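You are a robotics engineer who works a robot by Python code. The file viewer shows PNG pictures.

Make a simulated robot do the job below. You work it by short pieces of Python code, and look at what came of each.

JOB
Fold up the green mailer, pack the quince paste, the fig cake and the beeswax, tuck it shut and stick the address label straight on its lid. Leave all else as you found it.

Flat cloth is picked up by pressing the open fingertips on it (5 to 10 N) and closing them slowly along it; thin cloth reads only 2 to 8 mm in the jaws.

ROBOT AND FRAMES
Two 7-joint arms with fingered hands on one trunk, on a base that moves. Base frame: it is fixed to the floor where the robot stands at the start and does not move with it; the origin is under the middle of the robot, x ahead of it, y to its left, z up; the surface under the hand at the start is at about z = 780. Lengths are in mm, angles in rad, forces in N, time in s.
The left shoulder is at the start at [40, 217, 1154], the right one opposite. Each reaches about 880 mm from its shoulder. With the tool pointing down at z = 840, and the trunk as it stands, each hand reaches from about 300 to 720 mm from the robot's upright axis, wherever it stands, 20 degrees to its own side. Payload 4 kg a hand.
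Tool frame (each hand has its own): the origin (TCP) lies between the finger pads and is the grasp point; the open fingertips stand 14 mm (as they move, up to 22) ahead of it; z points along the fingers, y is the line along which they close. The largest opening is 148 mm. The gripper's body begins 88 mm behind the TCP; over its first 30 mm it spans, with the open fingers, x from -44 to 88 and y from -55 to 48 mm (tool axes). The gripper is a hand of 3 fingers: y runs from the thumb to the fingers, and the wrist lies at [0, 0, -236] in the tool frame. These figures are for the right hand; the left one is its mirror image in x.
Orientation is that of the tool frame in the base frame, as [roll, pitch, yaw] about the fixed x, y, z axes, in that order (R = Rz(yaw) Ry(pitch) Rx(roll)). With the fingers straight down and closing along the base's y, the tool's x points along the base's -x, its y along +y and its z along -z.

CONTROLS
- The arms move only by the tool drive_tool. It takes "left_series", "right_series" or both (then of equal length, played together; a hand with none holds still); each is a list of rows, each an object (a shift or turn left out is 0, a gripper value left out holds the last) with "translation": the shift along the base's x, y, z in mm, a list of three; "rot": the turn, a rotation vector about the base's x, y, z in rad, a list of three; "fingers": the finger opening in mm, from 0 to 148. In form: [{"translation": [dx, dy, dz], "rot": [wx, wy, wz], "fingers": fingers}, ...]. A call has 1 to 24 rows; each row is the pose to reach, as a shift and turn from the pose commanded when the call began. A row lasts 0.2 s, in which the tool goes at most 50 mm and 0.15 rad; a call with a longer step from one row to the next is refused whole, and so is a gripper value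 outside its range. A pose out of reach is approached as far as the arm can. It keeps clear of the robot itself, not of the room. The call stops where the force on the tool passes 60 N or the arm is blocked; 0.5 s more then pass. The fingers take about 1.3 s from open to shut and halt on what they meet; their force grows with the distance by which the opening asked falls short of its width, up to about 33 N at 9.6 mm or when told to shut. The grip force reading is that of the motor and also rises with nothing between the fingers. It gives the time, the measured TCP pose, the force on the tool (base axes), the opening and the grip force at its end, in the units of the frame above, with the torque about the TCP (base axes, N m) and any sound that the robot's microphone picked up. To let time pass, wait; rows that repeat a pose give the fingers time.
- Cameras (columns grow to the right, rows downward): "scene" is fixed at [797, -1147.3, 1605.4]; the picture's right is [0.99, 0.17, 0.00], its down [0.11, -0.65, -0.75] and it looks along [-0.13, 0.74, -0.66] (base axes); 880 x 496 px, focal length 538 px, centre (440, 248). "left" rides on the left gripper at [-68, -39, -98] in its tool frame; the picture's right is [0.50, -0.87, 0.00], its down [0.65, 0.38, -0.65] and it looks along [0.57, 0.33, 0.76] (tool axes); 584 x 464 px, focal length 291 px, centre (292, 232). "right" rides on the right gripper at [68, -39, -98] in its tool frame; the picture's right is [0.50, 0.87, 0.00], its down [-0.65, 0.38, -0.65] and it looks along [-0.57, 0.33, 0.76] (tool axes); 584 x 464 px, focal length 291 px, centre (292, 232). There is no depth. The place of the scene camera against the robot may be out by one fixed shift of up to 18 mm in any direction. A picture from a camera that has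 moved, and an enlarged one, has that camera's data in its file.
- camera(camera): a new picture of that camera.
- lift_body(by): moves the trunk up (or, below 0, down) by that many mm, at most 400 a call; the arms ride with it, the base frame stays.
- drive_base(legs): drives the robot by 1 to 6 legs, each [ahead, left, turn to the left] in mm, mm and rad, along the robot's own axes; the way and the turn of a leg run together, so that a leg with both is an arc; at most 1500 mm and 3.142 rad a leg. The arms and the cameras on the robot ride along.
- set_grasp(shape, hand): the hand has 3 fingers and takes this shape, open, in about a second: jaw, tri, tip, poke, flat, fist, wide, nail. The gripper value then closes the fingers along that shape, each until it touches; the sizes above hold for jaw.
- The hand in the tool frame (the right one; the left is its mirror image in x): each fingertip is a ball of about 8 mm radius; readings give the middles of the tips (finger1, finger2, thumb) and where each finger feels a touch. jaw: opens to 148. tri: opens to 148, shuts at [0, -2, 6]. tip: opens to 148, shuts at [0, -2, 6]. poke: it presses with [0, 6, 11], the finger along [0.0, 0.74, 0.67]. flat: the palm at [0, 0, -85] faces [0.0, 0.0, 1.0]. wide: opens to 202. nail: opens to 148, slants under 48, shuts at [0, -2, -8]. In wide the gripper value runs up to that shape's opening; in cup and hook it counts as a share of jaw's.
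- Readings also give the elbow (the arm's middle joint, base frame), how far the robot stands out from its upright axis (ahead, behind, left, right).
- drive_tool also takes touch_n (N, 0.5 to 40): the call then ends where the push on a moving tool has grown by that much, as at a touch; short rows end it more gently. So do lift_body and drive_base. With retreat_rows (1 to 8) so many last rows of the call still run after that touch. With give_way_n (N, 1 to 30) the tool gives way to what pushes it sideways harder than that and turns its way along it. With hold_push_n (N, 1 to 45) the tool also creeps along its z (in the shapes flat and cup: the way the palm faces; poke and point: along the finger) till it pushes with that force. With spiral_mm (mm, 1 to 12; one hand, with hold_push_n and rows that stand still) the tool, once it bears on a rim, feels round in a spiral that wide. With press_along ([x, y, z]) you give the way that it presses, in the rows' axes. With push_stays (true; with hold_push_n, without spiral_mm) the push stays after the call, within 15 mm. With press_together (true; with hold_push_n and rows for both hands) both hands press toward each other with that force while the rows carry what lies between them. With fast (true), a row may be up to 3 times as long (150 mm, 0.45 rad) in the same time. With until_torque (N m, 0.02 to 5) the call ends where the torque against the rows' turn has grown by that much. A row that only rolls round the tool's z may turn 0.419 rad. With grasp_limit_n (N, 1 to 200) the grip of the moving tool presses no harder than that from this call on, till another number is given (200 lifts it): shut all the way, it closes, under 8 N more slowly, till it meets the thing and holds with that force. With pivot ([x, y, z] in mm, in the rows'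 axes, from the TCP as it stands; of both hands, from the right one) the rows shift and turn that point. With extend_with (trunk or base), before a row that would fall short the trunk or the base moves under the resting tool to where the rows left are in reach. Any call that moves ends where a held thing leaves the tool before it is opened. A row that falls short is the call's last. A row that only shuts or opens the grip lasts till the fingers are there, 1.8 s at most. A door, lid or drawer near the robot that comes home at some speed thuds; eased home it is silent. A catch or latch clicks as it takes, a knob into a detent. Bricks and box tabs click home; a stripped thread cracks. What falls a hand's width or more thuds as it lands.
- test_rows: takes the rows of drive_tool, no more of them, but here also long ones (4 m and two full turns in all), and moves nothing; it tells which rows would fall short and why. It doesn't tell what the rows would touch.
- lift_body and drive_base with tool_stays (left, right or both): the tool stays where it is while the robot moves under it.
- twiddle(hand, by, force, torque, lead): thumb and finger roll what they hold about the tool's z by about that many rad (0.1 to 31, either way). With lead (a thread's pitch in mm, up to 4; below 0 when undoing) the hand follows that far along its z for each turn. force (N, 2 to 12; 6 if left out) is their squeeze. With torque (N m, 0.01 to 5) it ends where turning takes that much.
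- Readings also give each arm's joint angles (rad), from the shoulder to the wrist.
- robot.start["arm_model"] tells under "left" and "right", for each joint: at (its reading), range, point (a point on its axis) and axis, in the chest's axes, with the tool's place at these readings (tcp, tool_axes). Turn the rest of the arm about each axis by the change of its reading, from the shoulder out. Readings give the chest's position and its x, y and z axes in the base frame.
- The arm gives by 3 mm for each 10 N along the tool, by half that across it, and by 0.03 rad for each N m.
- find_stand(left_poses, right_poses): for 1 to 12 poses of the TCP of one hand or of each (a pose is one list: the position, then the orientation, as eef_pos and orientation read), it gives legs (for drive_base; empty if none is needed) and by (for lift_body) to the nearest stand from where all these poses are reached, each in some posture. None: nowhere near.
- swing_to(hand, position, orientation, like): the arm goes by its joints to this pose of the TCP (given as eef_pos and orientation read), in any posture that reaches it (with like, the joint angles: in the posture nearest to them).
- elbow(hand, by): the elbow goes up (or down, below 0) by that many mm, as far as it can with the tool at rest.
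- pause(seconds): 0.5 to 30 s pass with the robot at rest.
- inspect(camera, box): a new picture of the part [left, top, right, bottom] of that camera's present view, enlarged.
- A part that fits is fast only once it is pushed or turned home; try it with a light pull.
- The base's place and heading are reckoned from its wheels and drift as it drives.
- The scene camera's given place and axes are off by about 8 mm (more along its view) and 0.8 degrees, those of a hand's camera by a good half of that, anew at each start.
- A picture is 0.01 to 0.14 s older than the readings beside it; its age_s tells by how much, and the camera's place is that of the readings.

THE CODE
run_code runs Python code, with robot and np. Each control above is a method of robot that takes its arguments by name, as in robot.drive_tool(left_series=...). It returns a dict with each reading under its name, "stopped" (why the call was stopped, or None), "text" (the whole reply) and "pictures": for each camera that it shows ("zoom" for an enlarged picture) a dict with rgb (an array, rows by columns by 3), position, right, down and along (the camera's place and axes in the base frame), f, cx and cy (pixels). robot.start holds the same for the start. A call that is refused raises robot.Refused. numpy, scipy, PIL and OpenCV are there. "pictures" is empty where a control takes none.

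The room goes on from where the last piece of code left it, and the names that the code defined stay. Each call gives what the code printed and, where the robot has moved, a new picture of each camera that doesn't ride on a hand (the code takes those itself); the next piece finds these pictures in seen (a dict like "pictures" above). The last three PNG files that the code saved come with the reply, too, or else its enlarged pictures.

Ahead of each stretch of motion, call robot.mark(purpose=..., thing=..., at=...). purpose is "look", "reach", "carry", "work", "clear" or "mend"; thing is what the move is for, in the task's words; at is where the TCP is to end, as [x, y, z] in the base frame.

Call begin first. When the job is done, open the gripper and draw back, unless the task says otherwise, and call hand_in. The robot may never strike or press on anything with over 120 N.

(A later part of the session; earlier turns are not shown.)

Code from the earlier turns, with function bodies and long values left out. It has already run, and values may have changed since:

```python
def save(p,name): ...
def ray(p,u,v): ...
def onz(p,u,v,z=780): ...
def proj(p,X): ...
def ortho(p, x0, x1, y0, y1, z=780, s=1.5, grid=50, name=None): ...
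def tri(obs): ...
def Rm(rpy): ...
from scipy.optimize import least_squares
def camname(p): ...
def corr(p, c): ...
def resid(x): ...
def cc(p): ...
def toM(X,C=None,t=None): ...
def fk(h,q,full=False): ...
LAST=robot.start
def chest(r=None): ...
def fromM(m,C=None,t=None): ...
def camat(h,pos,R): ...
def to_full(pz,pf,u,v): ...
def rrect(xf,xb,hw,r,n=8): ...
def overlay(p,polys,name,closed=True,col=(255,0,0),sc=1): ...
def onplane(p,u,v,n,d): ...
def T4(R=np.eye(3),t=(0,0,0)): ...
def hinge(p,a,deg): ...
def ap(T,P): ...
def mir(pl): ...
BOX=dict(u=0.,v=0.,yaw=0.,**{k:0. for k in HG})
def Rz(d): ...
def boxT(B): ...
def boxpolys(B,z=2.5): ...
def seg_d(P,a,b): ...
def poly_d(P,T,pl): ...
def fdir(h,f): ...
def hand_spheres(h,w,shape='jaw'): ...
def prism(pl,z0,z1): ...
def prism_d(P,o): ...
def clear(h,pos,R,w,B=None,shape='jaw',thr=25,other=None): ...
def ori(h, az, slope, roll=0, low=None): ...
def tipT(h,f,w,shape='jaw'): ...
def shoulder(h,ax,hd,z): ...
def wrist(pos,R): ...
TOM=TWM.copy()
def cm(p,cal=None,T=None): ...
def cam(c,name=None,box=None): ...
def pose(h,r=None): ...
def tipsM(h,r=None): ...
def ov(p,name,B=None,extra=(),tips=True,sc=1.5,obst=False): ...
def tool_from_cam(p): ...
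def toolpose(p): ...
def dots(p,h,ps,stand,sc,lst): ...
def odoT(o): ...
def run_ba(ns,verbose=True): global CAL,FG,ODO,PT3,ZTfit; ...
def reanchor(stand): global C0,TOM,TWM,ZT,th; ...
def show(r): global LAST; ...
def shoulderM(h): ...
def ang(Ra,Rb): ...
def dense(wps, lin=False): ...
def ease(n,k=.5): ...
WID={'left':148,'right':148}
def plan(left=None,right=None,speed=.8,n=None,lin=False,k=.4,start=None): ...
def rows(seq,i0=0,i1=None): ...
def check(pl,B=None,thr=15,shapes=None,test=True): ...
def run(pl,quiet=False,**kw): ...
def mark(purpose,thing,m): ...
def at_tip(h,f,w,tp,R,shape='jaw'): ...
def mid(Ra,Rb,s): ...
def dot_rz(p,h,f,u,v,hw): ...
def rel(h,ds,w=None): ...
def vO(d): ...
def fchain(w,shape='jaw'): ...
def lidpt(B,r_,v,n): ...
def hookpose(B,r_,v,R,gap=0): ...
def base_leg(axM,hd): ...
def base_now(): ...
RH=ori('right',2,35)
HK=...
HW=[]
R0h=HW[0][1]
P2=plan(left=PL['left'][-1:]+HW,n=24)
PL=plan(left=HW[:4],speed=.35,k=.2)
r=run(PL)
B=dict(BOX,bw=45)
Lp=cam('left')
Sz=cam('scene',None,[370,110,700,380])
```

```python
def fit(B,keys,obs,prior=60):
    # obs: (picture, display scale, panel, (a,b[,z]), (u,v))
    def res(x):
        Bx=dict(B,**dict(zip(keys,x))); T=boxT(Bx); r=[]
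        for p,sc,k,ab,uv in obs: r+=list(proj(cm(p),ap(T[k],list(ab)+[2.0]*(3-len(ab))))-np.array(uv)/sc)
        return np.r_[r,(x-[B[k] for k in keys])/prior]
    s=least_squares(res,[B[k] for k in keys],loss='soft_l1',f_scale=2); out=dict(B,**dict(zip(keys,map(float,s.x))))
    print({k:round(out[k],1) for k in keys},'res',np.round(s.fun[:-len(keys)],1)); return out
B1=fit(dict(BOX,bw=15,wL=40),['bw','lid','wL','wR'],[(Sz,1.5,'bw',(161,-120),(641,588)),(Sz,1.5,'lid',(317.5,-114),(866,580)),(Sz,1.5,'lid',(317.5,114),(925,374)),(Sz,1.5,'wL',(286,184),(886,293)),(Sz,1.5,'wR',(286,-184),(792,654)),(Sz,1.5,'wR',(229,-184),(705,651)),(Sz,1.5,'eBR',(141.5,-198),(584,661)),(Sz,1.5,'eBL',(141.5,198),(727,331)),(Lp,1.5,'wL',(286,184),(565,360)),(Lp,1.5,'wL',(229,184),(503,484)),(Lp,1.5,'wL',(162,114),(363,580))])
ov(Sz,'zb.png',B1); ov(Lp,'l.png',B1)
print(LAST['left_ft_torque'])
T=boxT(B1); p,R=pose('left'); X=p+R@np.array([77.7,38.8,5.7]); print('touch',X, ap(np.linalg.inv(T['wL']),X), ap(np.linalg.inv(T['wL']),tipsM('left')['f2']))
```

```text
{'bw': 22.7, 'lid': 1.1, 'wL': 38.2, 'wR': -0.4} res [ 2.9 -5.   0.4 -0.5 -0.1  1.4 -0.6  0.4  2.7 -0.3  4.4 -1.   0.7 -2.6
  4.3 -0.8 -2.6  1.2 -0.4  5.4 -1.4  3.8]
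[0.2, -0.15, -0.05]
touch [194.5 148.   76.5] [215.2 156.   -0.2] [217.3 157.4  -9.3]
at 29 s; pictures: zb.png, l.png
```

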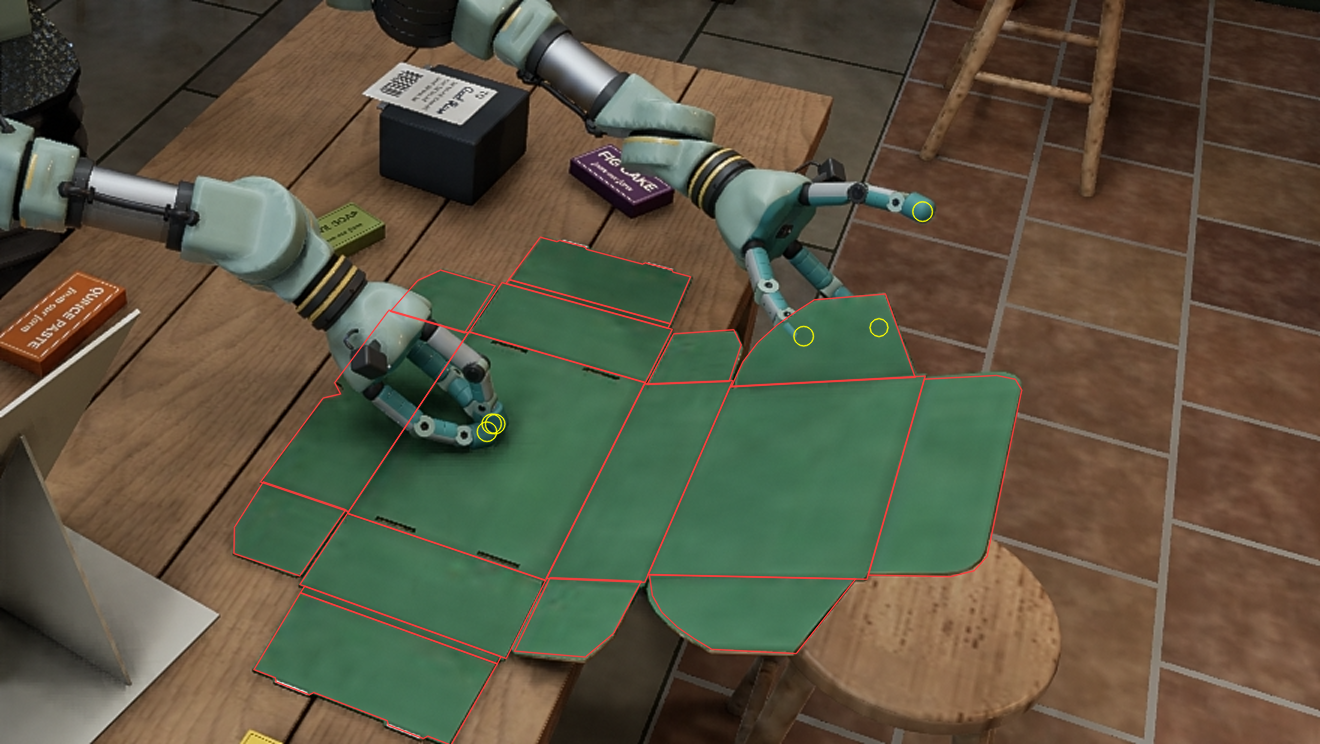

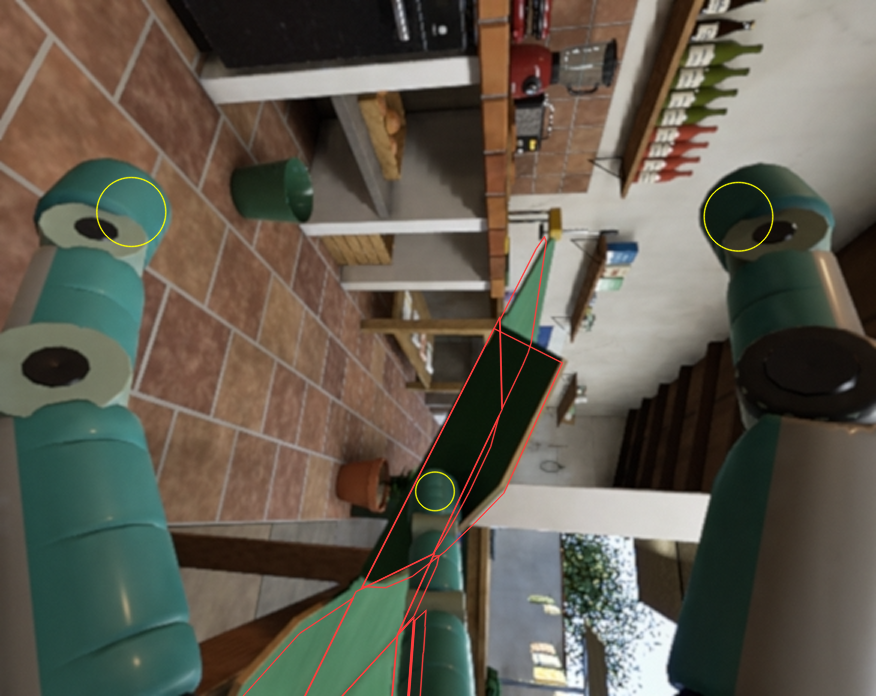

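```python
HK=[(23,131,132,5,(-27,7,-85)),(27,128,110,-10,(-26,7,-85)),(45,128,106,-10,(-30,7,-88)),(60,135,106,-11,(-37,7,-90)),(75,145,106,-11,(-43,9,-90)),(90,150,106,-11,(-46,11,-90)),(102,150,106,-11,(-46,12,-90))]
HW=[]
for ph,r_,v,n,o in HK:
    B=dict(B1,bw=ph); R=ori('left',*o,'f2'); pos=at_tip('left','f2',148,lidpt(B,r_,v,n-(6 if ph==23 else 0)),R); HW.append((pos,R))
    print(ph,round(np.linalg.norm(wrist(pos,R)-shoulderM('left'))),clear('left',pos,R,148,B,thr=20,other=('right',*pose('right'),0)))
PL=plan(left=HW,speed=.35,k=.2); check(PL,None)
```

```text
23 650 [(2, 'f2', 'wL'), (8, 'f2tip', 'lid'), (19, 'f2', 'eBL')]
27 646 [(-5, 'f2', 'lid'), (-5, 'f2', 'wL'), (12, 'f2', 'eBL'), (17, 'f2', 'bw'), (18, 'palm', 'eBL')]
45 630 [(-10, 'f2', 'wL'), (-8, 'f2', 'lid')]
60 628 [(-8, 'f2', 'wL'), (-7, 'f2', 'lid')]
75 617 [(-6, 'f2', 'lid'), (-6, 'f2', 'wL')]
90 590 [(-5, 'f2', 'lid'), (-5, 'f2', 'wL')]
102 559 [(-4, 'f2', 'lid'), (-4, 'f2', 'wL')]
rows 14
left reach max 650 []
every row is in reach
at 29 s; pictures: scene
```

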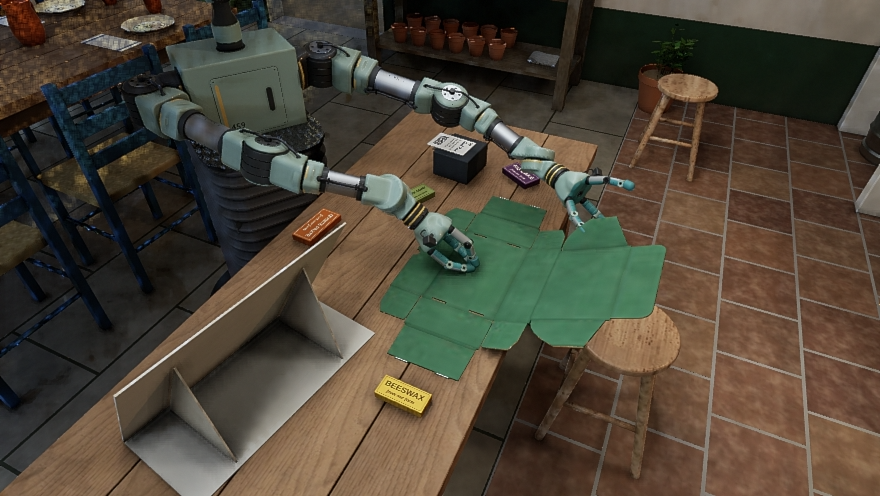

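```python
HK=[(23,124,134,2,(-25,7,-85)),(28,123,112,-11,(-25,7,-85)),(45,126,106,-17,(-31,7,-88)),(60,133,106,-18,(-37,7,-90)),(75,143,106,-17,(-43,9,-90)),(90,148,106,-15,(-46,11,-90)),(102,148,106,-14,(-46,12,-90))]
HW=[]
for ph,r_,v,n,o in HK:
    B=dict(B1,bw=ph); R=ori('left',*o,'f2'); pos=at_tip('left','f2',148,lidpt(B,r_,v,n),R); HW.append((pos,R))
    print(ph,round(np.linalg.norm(wrist(pos,R)-shoulderM('left'))),clear('left',pos,R,148,B,thr=15))
PL=plan(left=HW,speed=.33,k=.2); check(PL,None)
mark('work','the back wall of the green mailer',HW[-1][0])
r=run(PL); print(tipsM('left'),r['left_ft_torque'])
B=dict(B1,bw=102)
Lp=cam('left'); ov(Lp,'l.png',B,sc=1.5)
Sz=cam('scene',None,[370,90,670,380]); ov(Sz,'zb.png',B)
```

```text
23 637 [(1, 'f2', 'wL'), (10, 'f2tip', 'lid')]
28 639 [(-4, 'f2', 'wL'), (-3, 'f2', 'lid'), (9, 'f2', 'eBL'), (14, 'f2', 'bw')]
45 638 [(-4, 'f2', 'wL'), (-3, 'f2', 'lid')]
60 634 [(-2, 'f2', 'lid'), (-2, 'f2', 'wL')]
75 623 [(-2, 'f2', 'wL'), (-1, 'f2', 'lid')]
90 594 [(-2, 'f2', 'lid'), (-2, 'f2', 'wL')]
102 563 [(-2, 'f2', 'lid'), (-2, 'f2', 'wL')]
rows 14
left reach max 642 []
every row is in reach
t 32.7 stopped: None
  left [118.9 164.9 150.6] F [ 2.3  1.9 -0.4] w 147.6 g 0.0 q [1.71, 1.11, -2.0, 1.26, -2.35, -0.15, 1.52] elb [-270.  479.  271.]
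  right [-18.6   2.5  15.9] F [ 0.5 -4.4 18.7] w 0.3 g 32.9 q [1.46, -0.39, -1.92, 0.6, -2.23, 0.56, 0.72] elb [-476.  -84.  214.]
   ['left_touch: [-, [75.0, 45.9, -18.3], -]', 'right_still pressing with: 18', "left joints allow a turn about the tool's z of: [4.887, -1.745]"]
{'f1': array([142. , 199. ,  79.8]), 'f2': array([ 63.8, 103. , 150.2]), 'th': array([162.4, 179.6, 218.1])} [-0.03, 0.04, -0.08]
at 33 s; pictures: scene, l.png, zb.png
```

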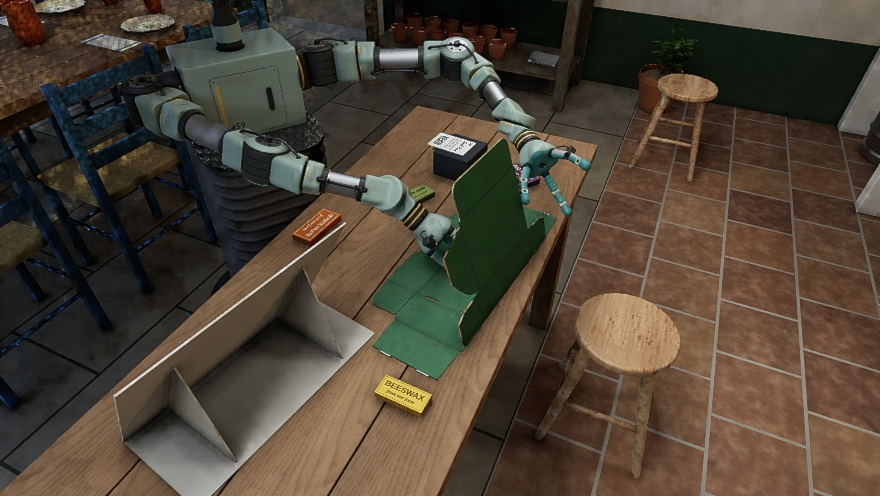

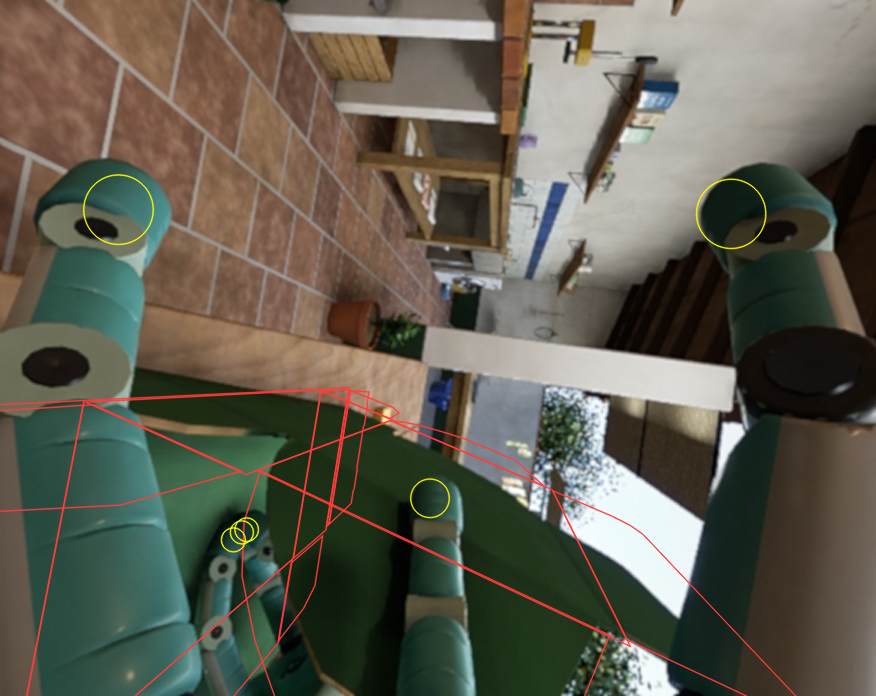

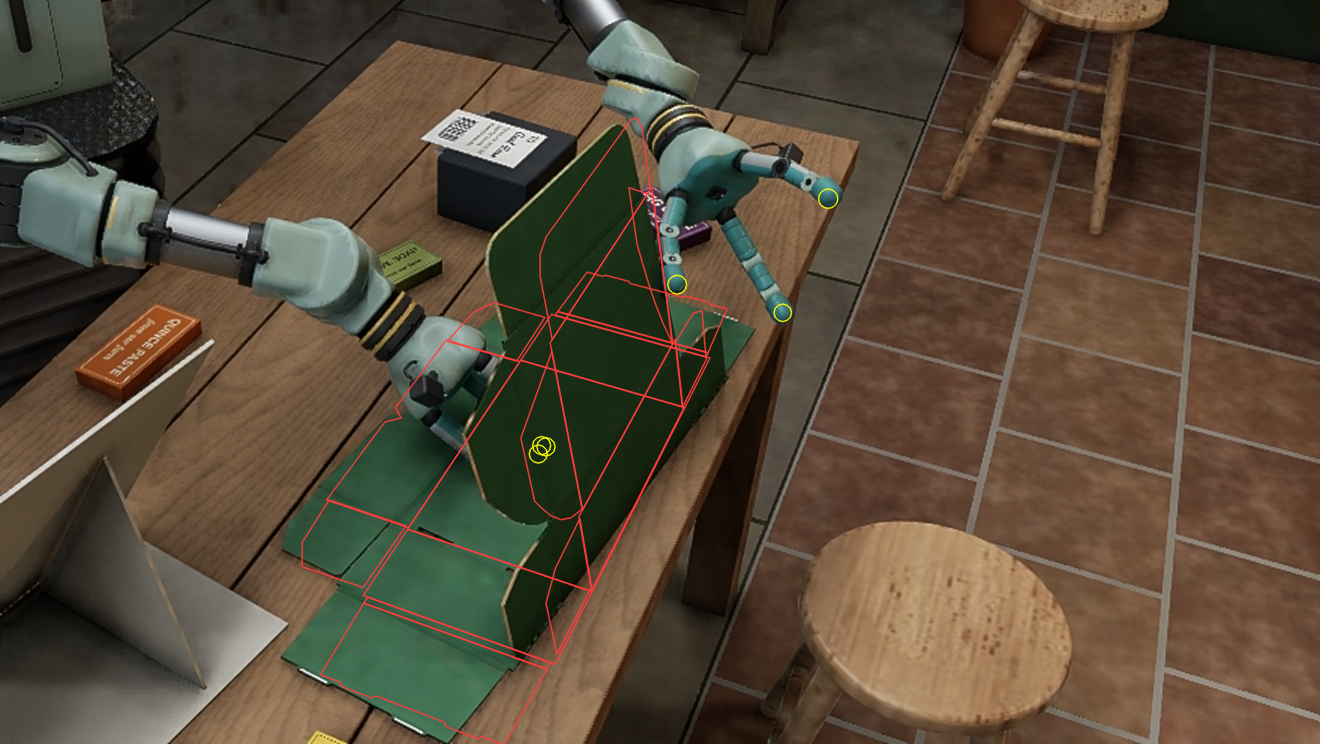

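```python
OB=[(Sz,1.5,'iR',(-75,-288),(282,656)),(Sz,1.5,'eFR',(-141.5,-198),(282,550)),(Sz,1.5,'iL',(75,288),(754,326)),(Sz,1.5,'iR',(43,-290),(407,725)),(Sz,1.5,'base',(-43,-119),(436,535)),
(Sz,1.5,'eBR',(141.5,-198),(503,607)),(Sz,1.5,'eBR',(86,-197),(513,648)),(Sz,1.5,'wR',(229,-184),(483,497)),(Sz,1.5,'wR',(286,-184),(464,434)),(Sz,1.5,'lid',(317.5,-114),(506,340)),(Sz,1.5,'eBL',(141.5,198),(721,328))]
B2=fit(dict(B1,bw=100,yaw=-8),['u','v','yaw','bw','lid'],OB)
Sz2=cam('scene',None,[350,130,600,390]); ov(Sz2,'zb.png',B2,obst=True); ov(Lp,'l.png',B2)
Rp=cam('right'); ov(Rp,'r.png',B2)
```

```text
{'u': -1.2, 'v': -7.5, 'yaw': -7.3, 'bw': 103.8, 'lid': 4.6} res [-1.3 -1.2 -0.1 -1.8  0.6  1.6  0.7 -0.6 -1.3 -0.3 -0.1 -1.8  2.2  6.2
  1.6  1.5  0.5 -0.1 -1.3  1.4 -1.5 -0.7]
at 33 s; pictures: zb.png, l.png, r.png
```

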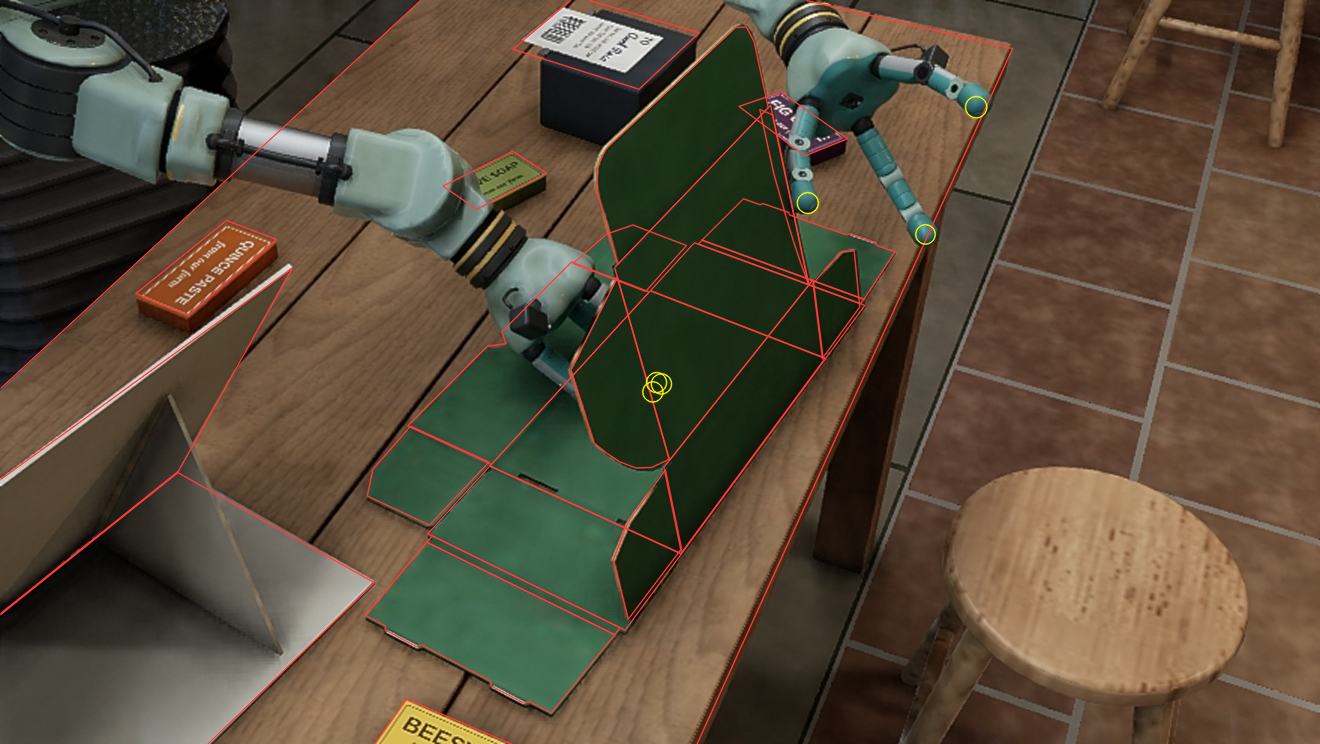

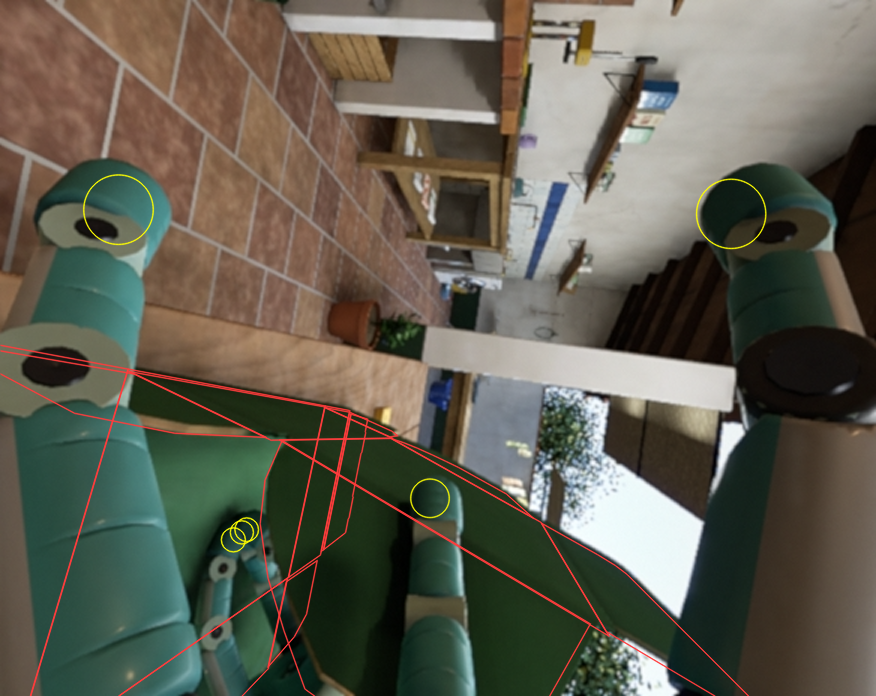

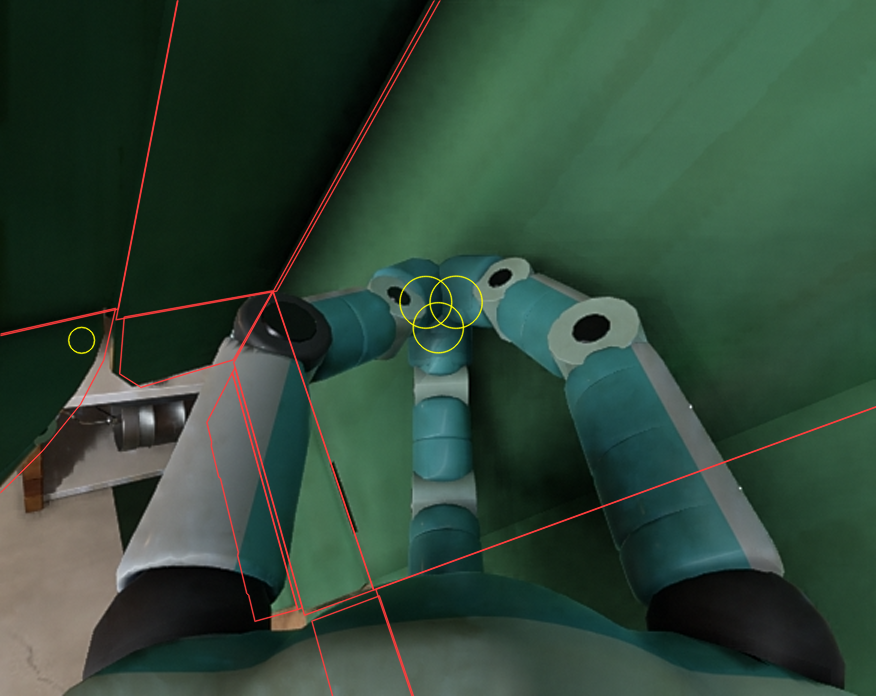

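```python
p,R=pose('left')
PL=plan(left=[(p+[34,14,2],R)],speed=.25); 
mark('clear','the back wall of the green mailer',p+[34,14,2])
r=run(PL)
Sz2=cam('scene',None,[350,130,600,390]); ov(Sz2,'zb.png',dict(B2,bw=90,lid=2))
Lp=cam('left'); ov(Lp,'l.png',dict(B2,bw=90,lid=2))
```

```text
t 34.8 stopped: None
  left [153.9 180.8 151.2] F [1.3 0.5 1.2] w 147.6 g 0.0 q [1.76, 1.01, -2.2, 1.01, -2.33, -0.38, 1.75] elb [-258.  450.  282.]
  right [-18.6   2.6  15.9] F [ 0.1 -4.8 18.1] w 0.3 g 32.5 q [1.46, -0.39, -1.92, 0.6, -2.23, 0.56, 0.72] elb [-476.  -84.  214.]
   ['left_touch: [-, [65.6, 38.0, -48.1], -]', 'right_still pressing with: 18', "left joints allow a turn about the tool's z of: [5.061, -1.396]"]
at 35 s; pictures: scene, zb.png, l.png
```

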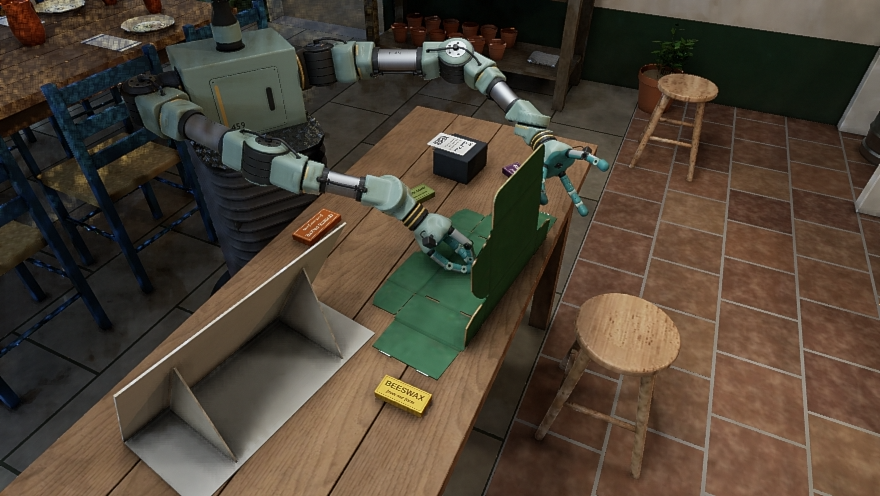

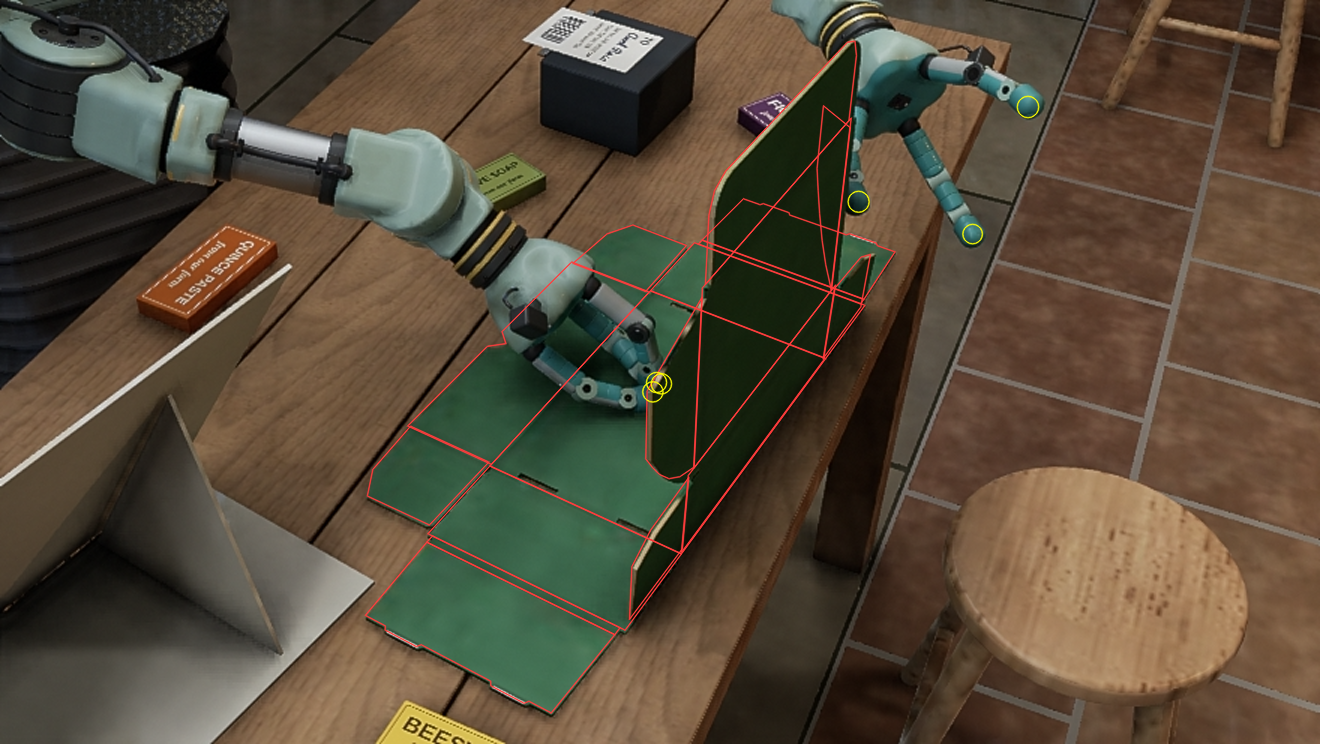

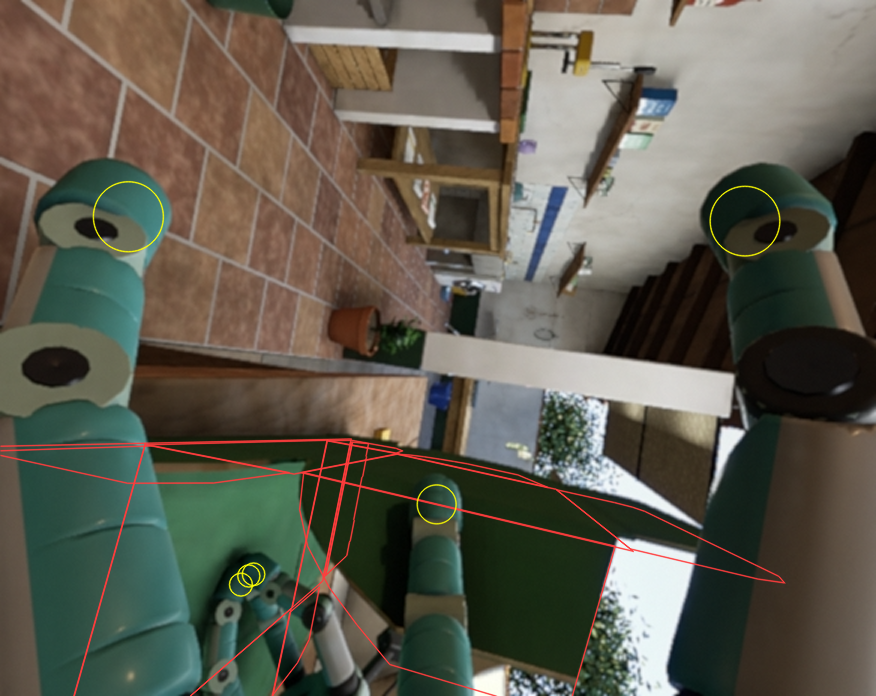

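```python
r=robot.pause(seconds=1.0); show(r); print(r['left_ft_torque'])
p,R=pose('left'); print(p+R@np.array(r['left_touch'][1]) if 'left_touch' in r else None, r.get('left_touch'))
```

```text
t 35.8 stopped: None
  left [153.9 180.6 151.2] F [-0.1  1.   1.2] w 147.8 g 0.1 q [1.76, 1.01, -2.2, 1.01, -2.33, -0.38, 1.75] elb [-258.  450.  282.]
  right [-18.6   2.6  15.9] F [-0.  -3.8 18. ] w 0.3 g 33.1 q [1.46, -0.39, -1.92, 0.6, -2.23, 0.56, 0.72] elb [-476.  -84.  214.]
   ['left_mean force: [0.94, 0.79, 0.33]', 'left_touch: [-, [73.6, 44.1, -19.0], -]', 'right_mean force: [-0.98, -4.51, 18.21]', 'right_still pressing with: 18']
[-0.02, 0.02, -0.04]
[ 79.2 134.4 154.7] [None, [73.6, 44.1, -19.0], None]
at 36 s; pictures: scene
```

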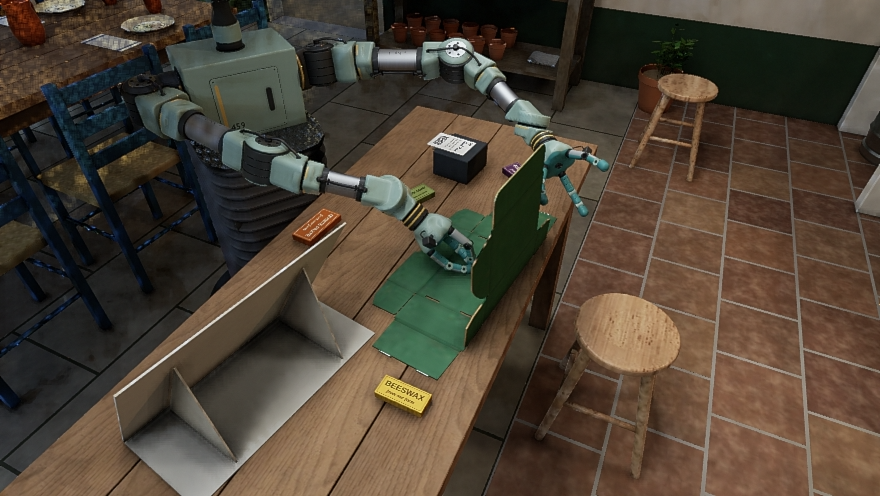

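```python
for i in range(3):
    r=robot.pause(seconds=2.0); LAST=r; print(r['time_s'],np.round(TOM[:3,:3]@r['left_mean force'],2).tolist(),r['left_ft_torque'],r.get('left_touch'))
Lw=cam('left','l.png',[150,250,500,464])
```

```text
37.8 [0.82, 0.43, 0.17] [0.01, -0.02, 0.04] [None, [73.6, 43.6, -19.6], None]
39.8 [0.75, 0.36, -0.37] [0.01, -0.02, -0.03] [None, [74.4, 44.2, -18.9], None]
41.8 [0.67, 0.35, -0.23] [0.01, 0.0, 0.04] [None, [75.1, 43.7, -19.1], None]
at 42 s; pictures: scene, l.png
```

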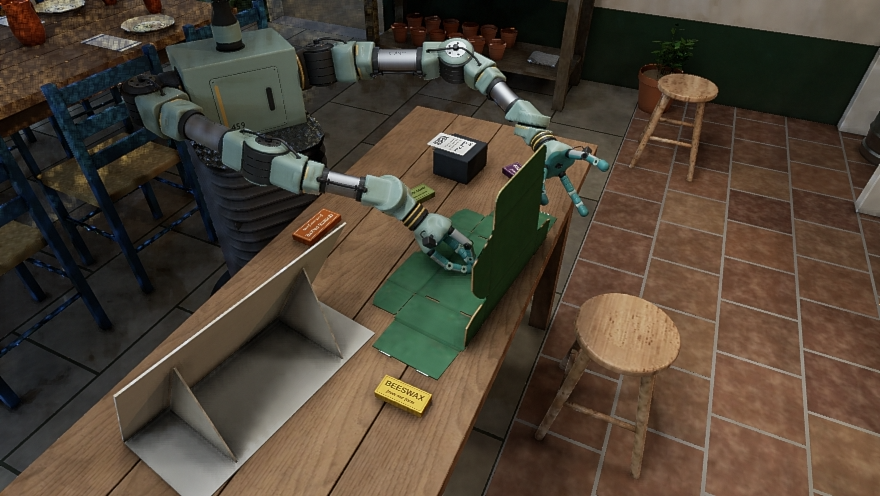

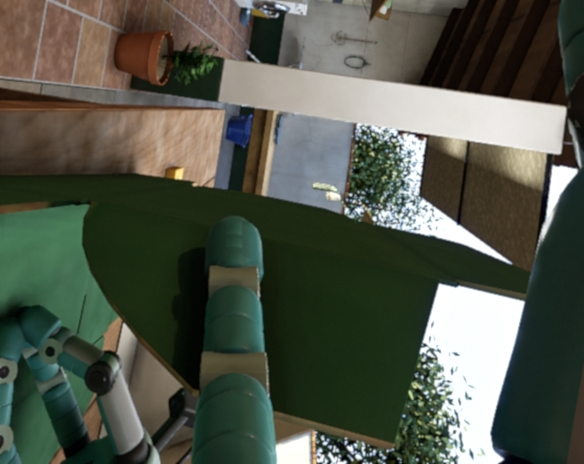

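```python
def tipworld(h,f): return pose(h)[0]+pose(h)[1]@tipT(h,f,WID[h])
R=pose('left')[1]
Rb_=ori('left',-50,12,-90,'f2')
W=[]
for ph,lid,v,n,Rx in ((100,4,104,-13,Rb_),(112,6,104,-12,Rb_)):
    B=dict(B2,bw=ph,lid=lid,wL=36); pos=at_tip('left','f2',148,lidpt(B,148,v,n),Rx); W.append((pos,Rx)); print(clear('left',pos,Rx,148,B,thr=25,other=('right',*pose('right'),0)), clear('right',*pose('right'),0,B,thr=25))
print('now',clear('left',*pose('left'),148,dict(B2,bw=90,lid=2,wL=38),thr=10))
PL=plan(left=W,speed=.22,k=.5); check(PL,None)
mark('work','the back wall of the green mailer',W[-1][0])
r=run(PL); print(tipsM('left'))
Sz2=cam('scene',None,[350,130,600,390]); ov(Sz2,'zb.png',B)
```

```text
[(-5, 'f2', 'wL'), (-4, 'f2', 'lid'), (23, 'palm', 'wL')] [(-3, 'f1tip', 'base'), (-3, 'f2tip', 'base'), (0, 'f1tip', 'table'), (0, 'f2tip', 'table'), (7, 'thtip', 'base'), (10, 'thtip', 'table'), (12, 'f2', 'fw'), (18, 'f1', 'fw')]
[(-4, 'f2', 'lid'), (-4, 'f2', 'wL')] [(-3, 'f1tip', 'base'), (-3, 'f2tip', 'base'), (0, 'f1tip', 'table'), (0, 'f2tip', 'table'), (7, 'thtip', 'base'), (10, 'thtip', 'table'), (12, 'f2', 'fw'), (18, 'f1', 'fw')]
now [(6, 'f2', 'wL')]
rows 7
left reach max 597 []
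every row is in reach
t 43.7 stopped: None
  left [102.8 148.1 144.3] F [ 1.8 -0.3  0.7] w 147.9 g 0.0 q [1.72, 1.11, -2.04, 1.29, -2.41, -0.2, 1.57] elb [-269.  477.  272.]
  right [-18.6   2.7  15.8] F [ 0.3 -4.4 17.5] w 0.3 g 32.8 q [1.47, -0.39, -1.92, 0.61, -2.23, 0.56, 0.72] elb [-477.  -85.  215.]
   ['left_touch: [-, [72.5, 46.5, -17.1], -]', 'right_still pressing with: 18', "left joints allow a turn about the tool's z of: [4.887, -1.745]"]
{'f1': array([128.9, 181.7,  74.3]), 'f2': array([ 43. ,  91. , 142.9]), 'th': array([146.6, 158.6, 212.4])}
at 44 s; pictures: scene, zb.png
```

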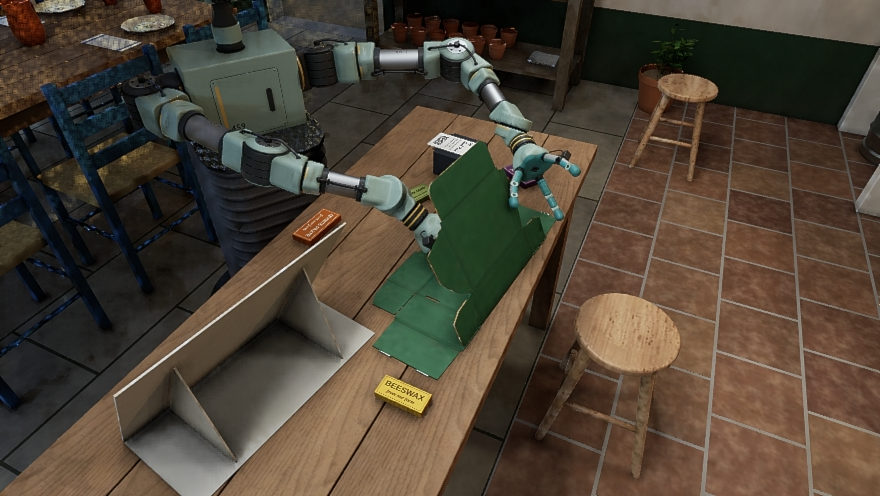

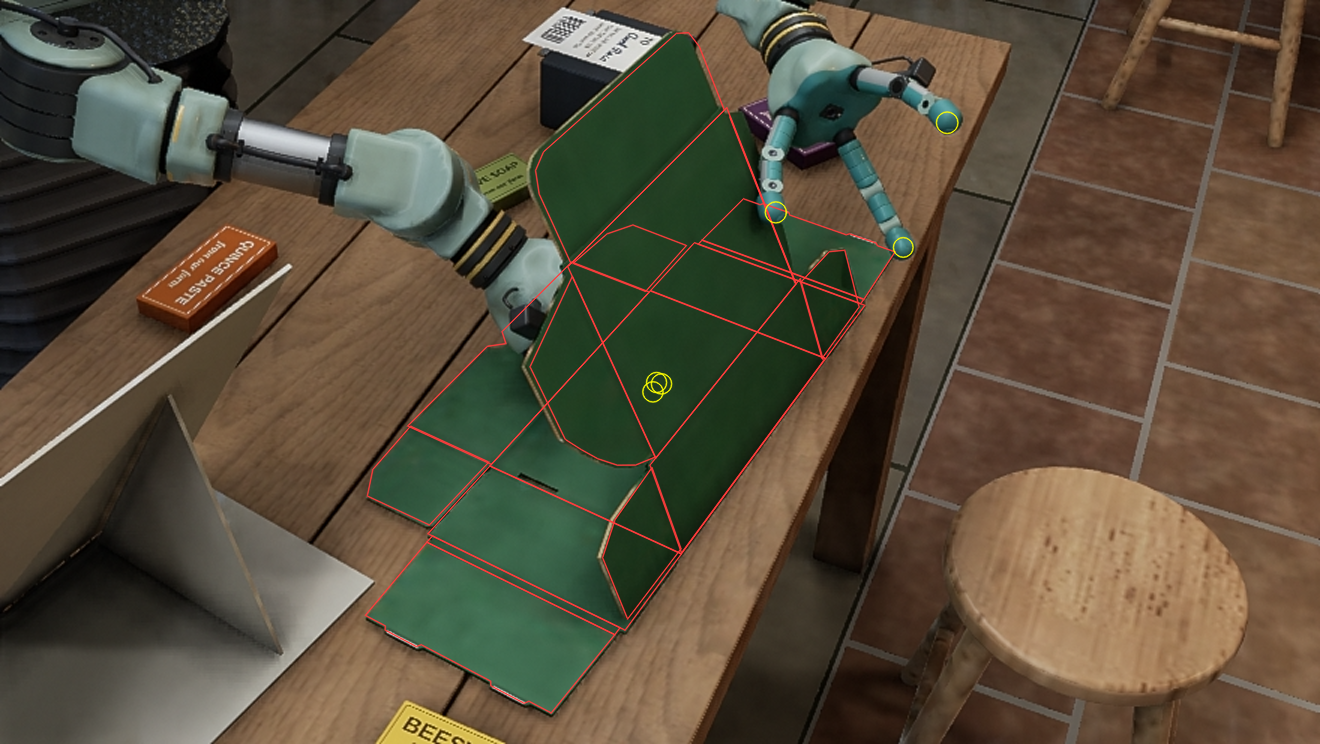

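```python
B=dict(B2,bw=88,lid=0,wL=20)
W=[(at_tip('left','f2',148,lidpt(dict(B2,bw=95,lid=0),148,118,-18),Rb_),Rb_),(at_tip('left','f2',148,lidpt(B,148,160,-22),ori('left',-42,12,-90,'f2')),ori('left',-42,12,-90,'f2'))]
PL=plan(left=W,speed=.3,k=.4); check(PL,None)
mark('clear','the back wall of the green mailer',W[-1][0])
r=run(PL); print(tipsM('left'))
Sz2=cam('scene',None,[410,130,600,390]); ov(Sz2,'zb.png',B)
Lp=cam('left'); ov(Lp,'l.png',B,sc=2)
Rp=cam('right'); ov(Rp,'r.png',B,sc=2)
```

```text
rows 8
left reach max 615 []
every row is in reach
t 45.8 stopped: None
  left [180.5 201.6 149.1] F [-0.2 -0.   0.2] w 147.9 g 0.1 q [1.74, 0.97, -2.22, 0.87, -2.35, -0.41, 1.84] elb [-252.  431.  274.]
  right [-18.6   2.7  15.8] F [ 0.5 -3.4 17.7] w 0.3 g 33.2 q [1.47, -0.39, -1.92, 0.61, -2.23, 0.56, 0.72] elb [-477.  -85.  215.]
   ['right_still pressing with: 18', "left joints allow a turn about the tool's z of: [5.061, -1.222]"]
{'f1': array([201.2, 237.7,  78.5]), 'f2': array([129.5, 137. , 149. ]), 'th': array([223.2, 218.4, 216.6])}
at 46 s; pictures: scene, zb.png, l.png, r.png
```

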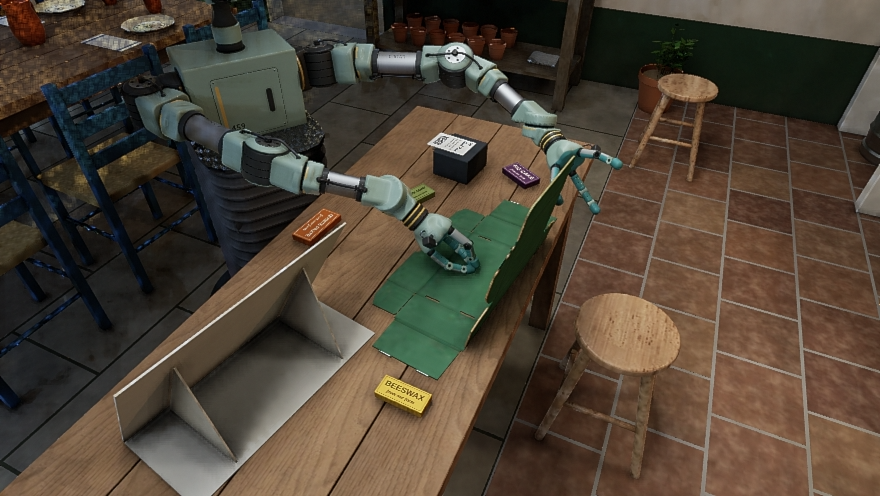

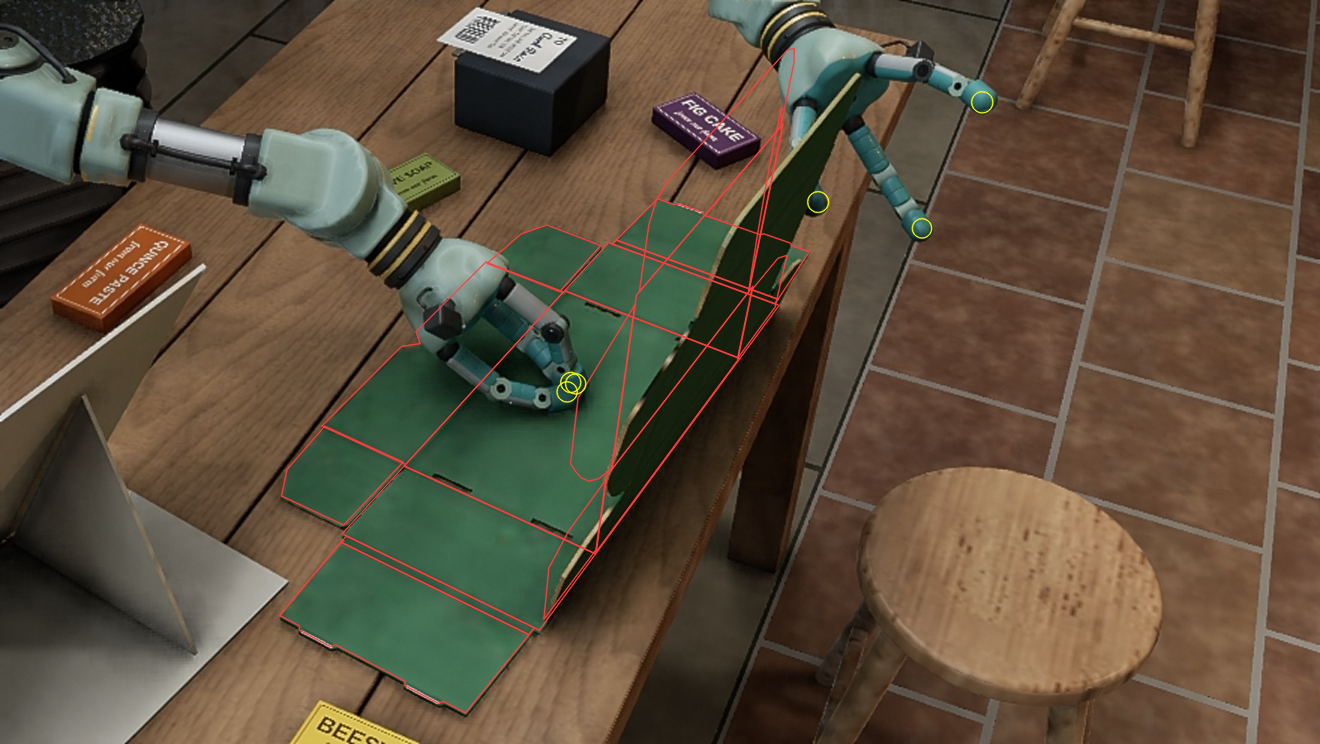

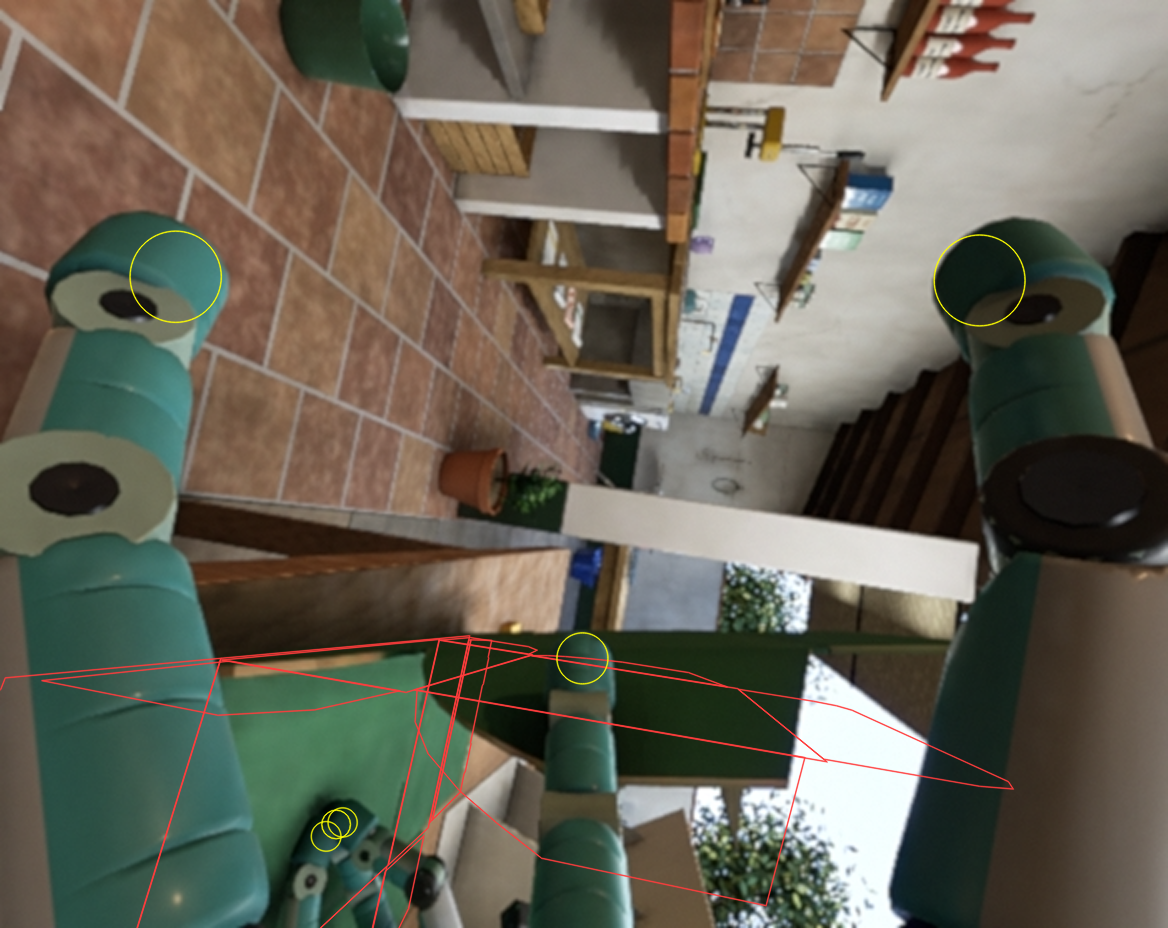

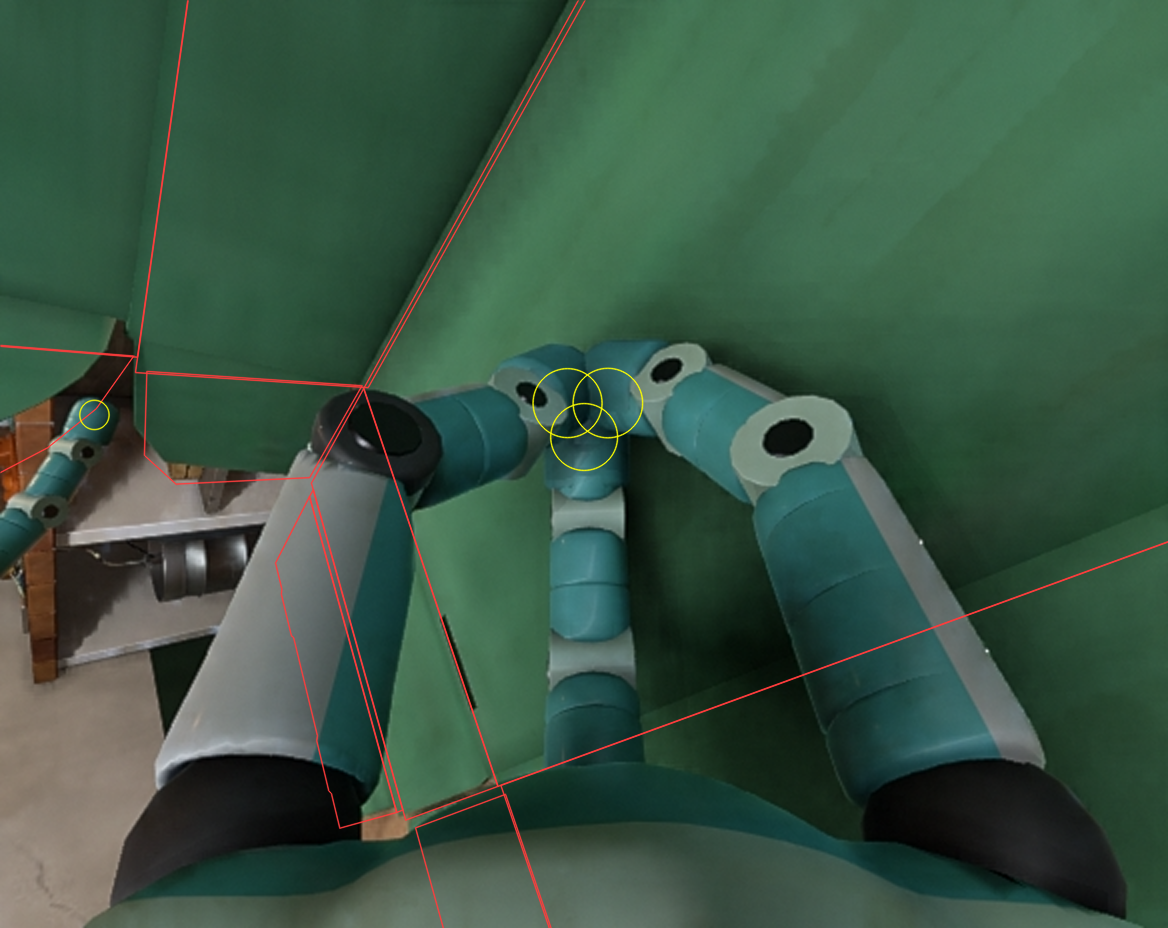

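```python
B3=fit(dict(B2,bw=80,lid=0,wL=15),['bw','lid','wL'],[(Lp,2,'wL',(286,184),(786,785)),(Lp,2,'wL',(310,114),(808,651)),(Rp,2,'eBL',(141.5,198),(165,461)),(Rp,2,'eBL',(154.5,174),(133,420)),(Rp,2,'bw',(161,121),(130,335)),(Sz2,1.5,'tuck',(384,104),(858,73)),(Sz2,1.5,'eBL',(141.5,198),(799,262)),(Sz2,1.5,'bw',(161,-121),(610,506)),(Sz2,1.5,'lid',(317.5,-114),(688,333))])
ov(Sz2,'zb.png',B3); ov(Lp,'l.png',B3,sc=2)
print(clear('left',*pose('left'),148,B3))
```

```text
{'bw': 77.4, 'lid': 2.4, 'wL': 25.6} res [ -4.3  -0.   -3.2   0.    5.    0.2   5.5   3.1   2.8   0.4  -0.2   0.8
   0.1  -0.9  10.5 -13.5   1.3  -8.1]
[(-1, 'f2', 'wL')]
at 46 s; pictures: zb.png, l.png
```

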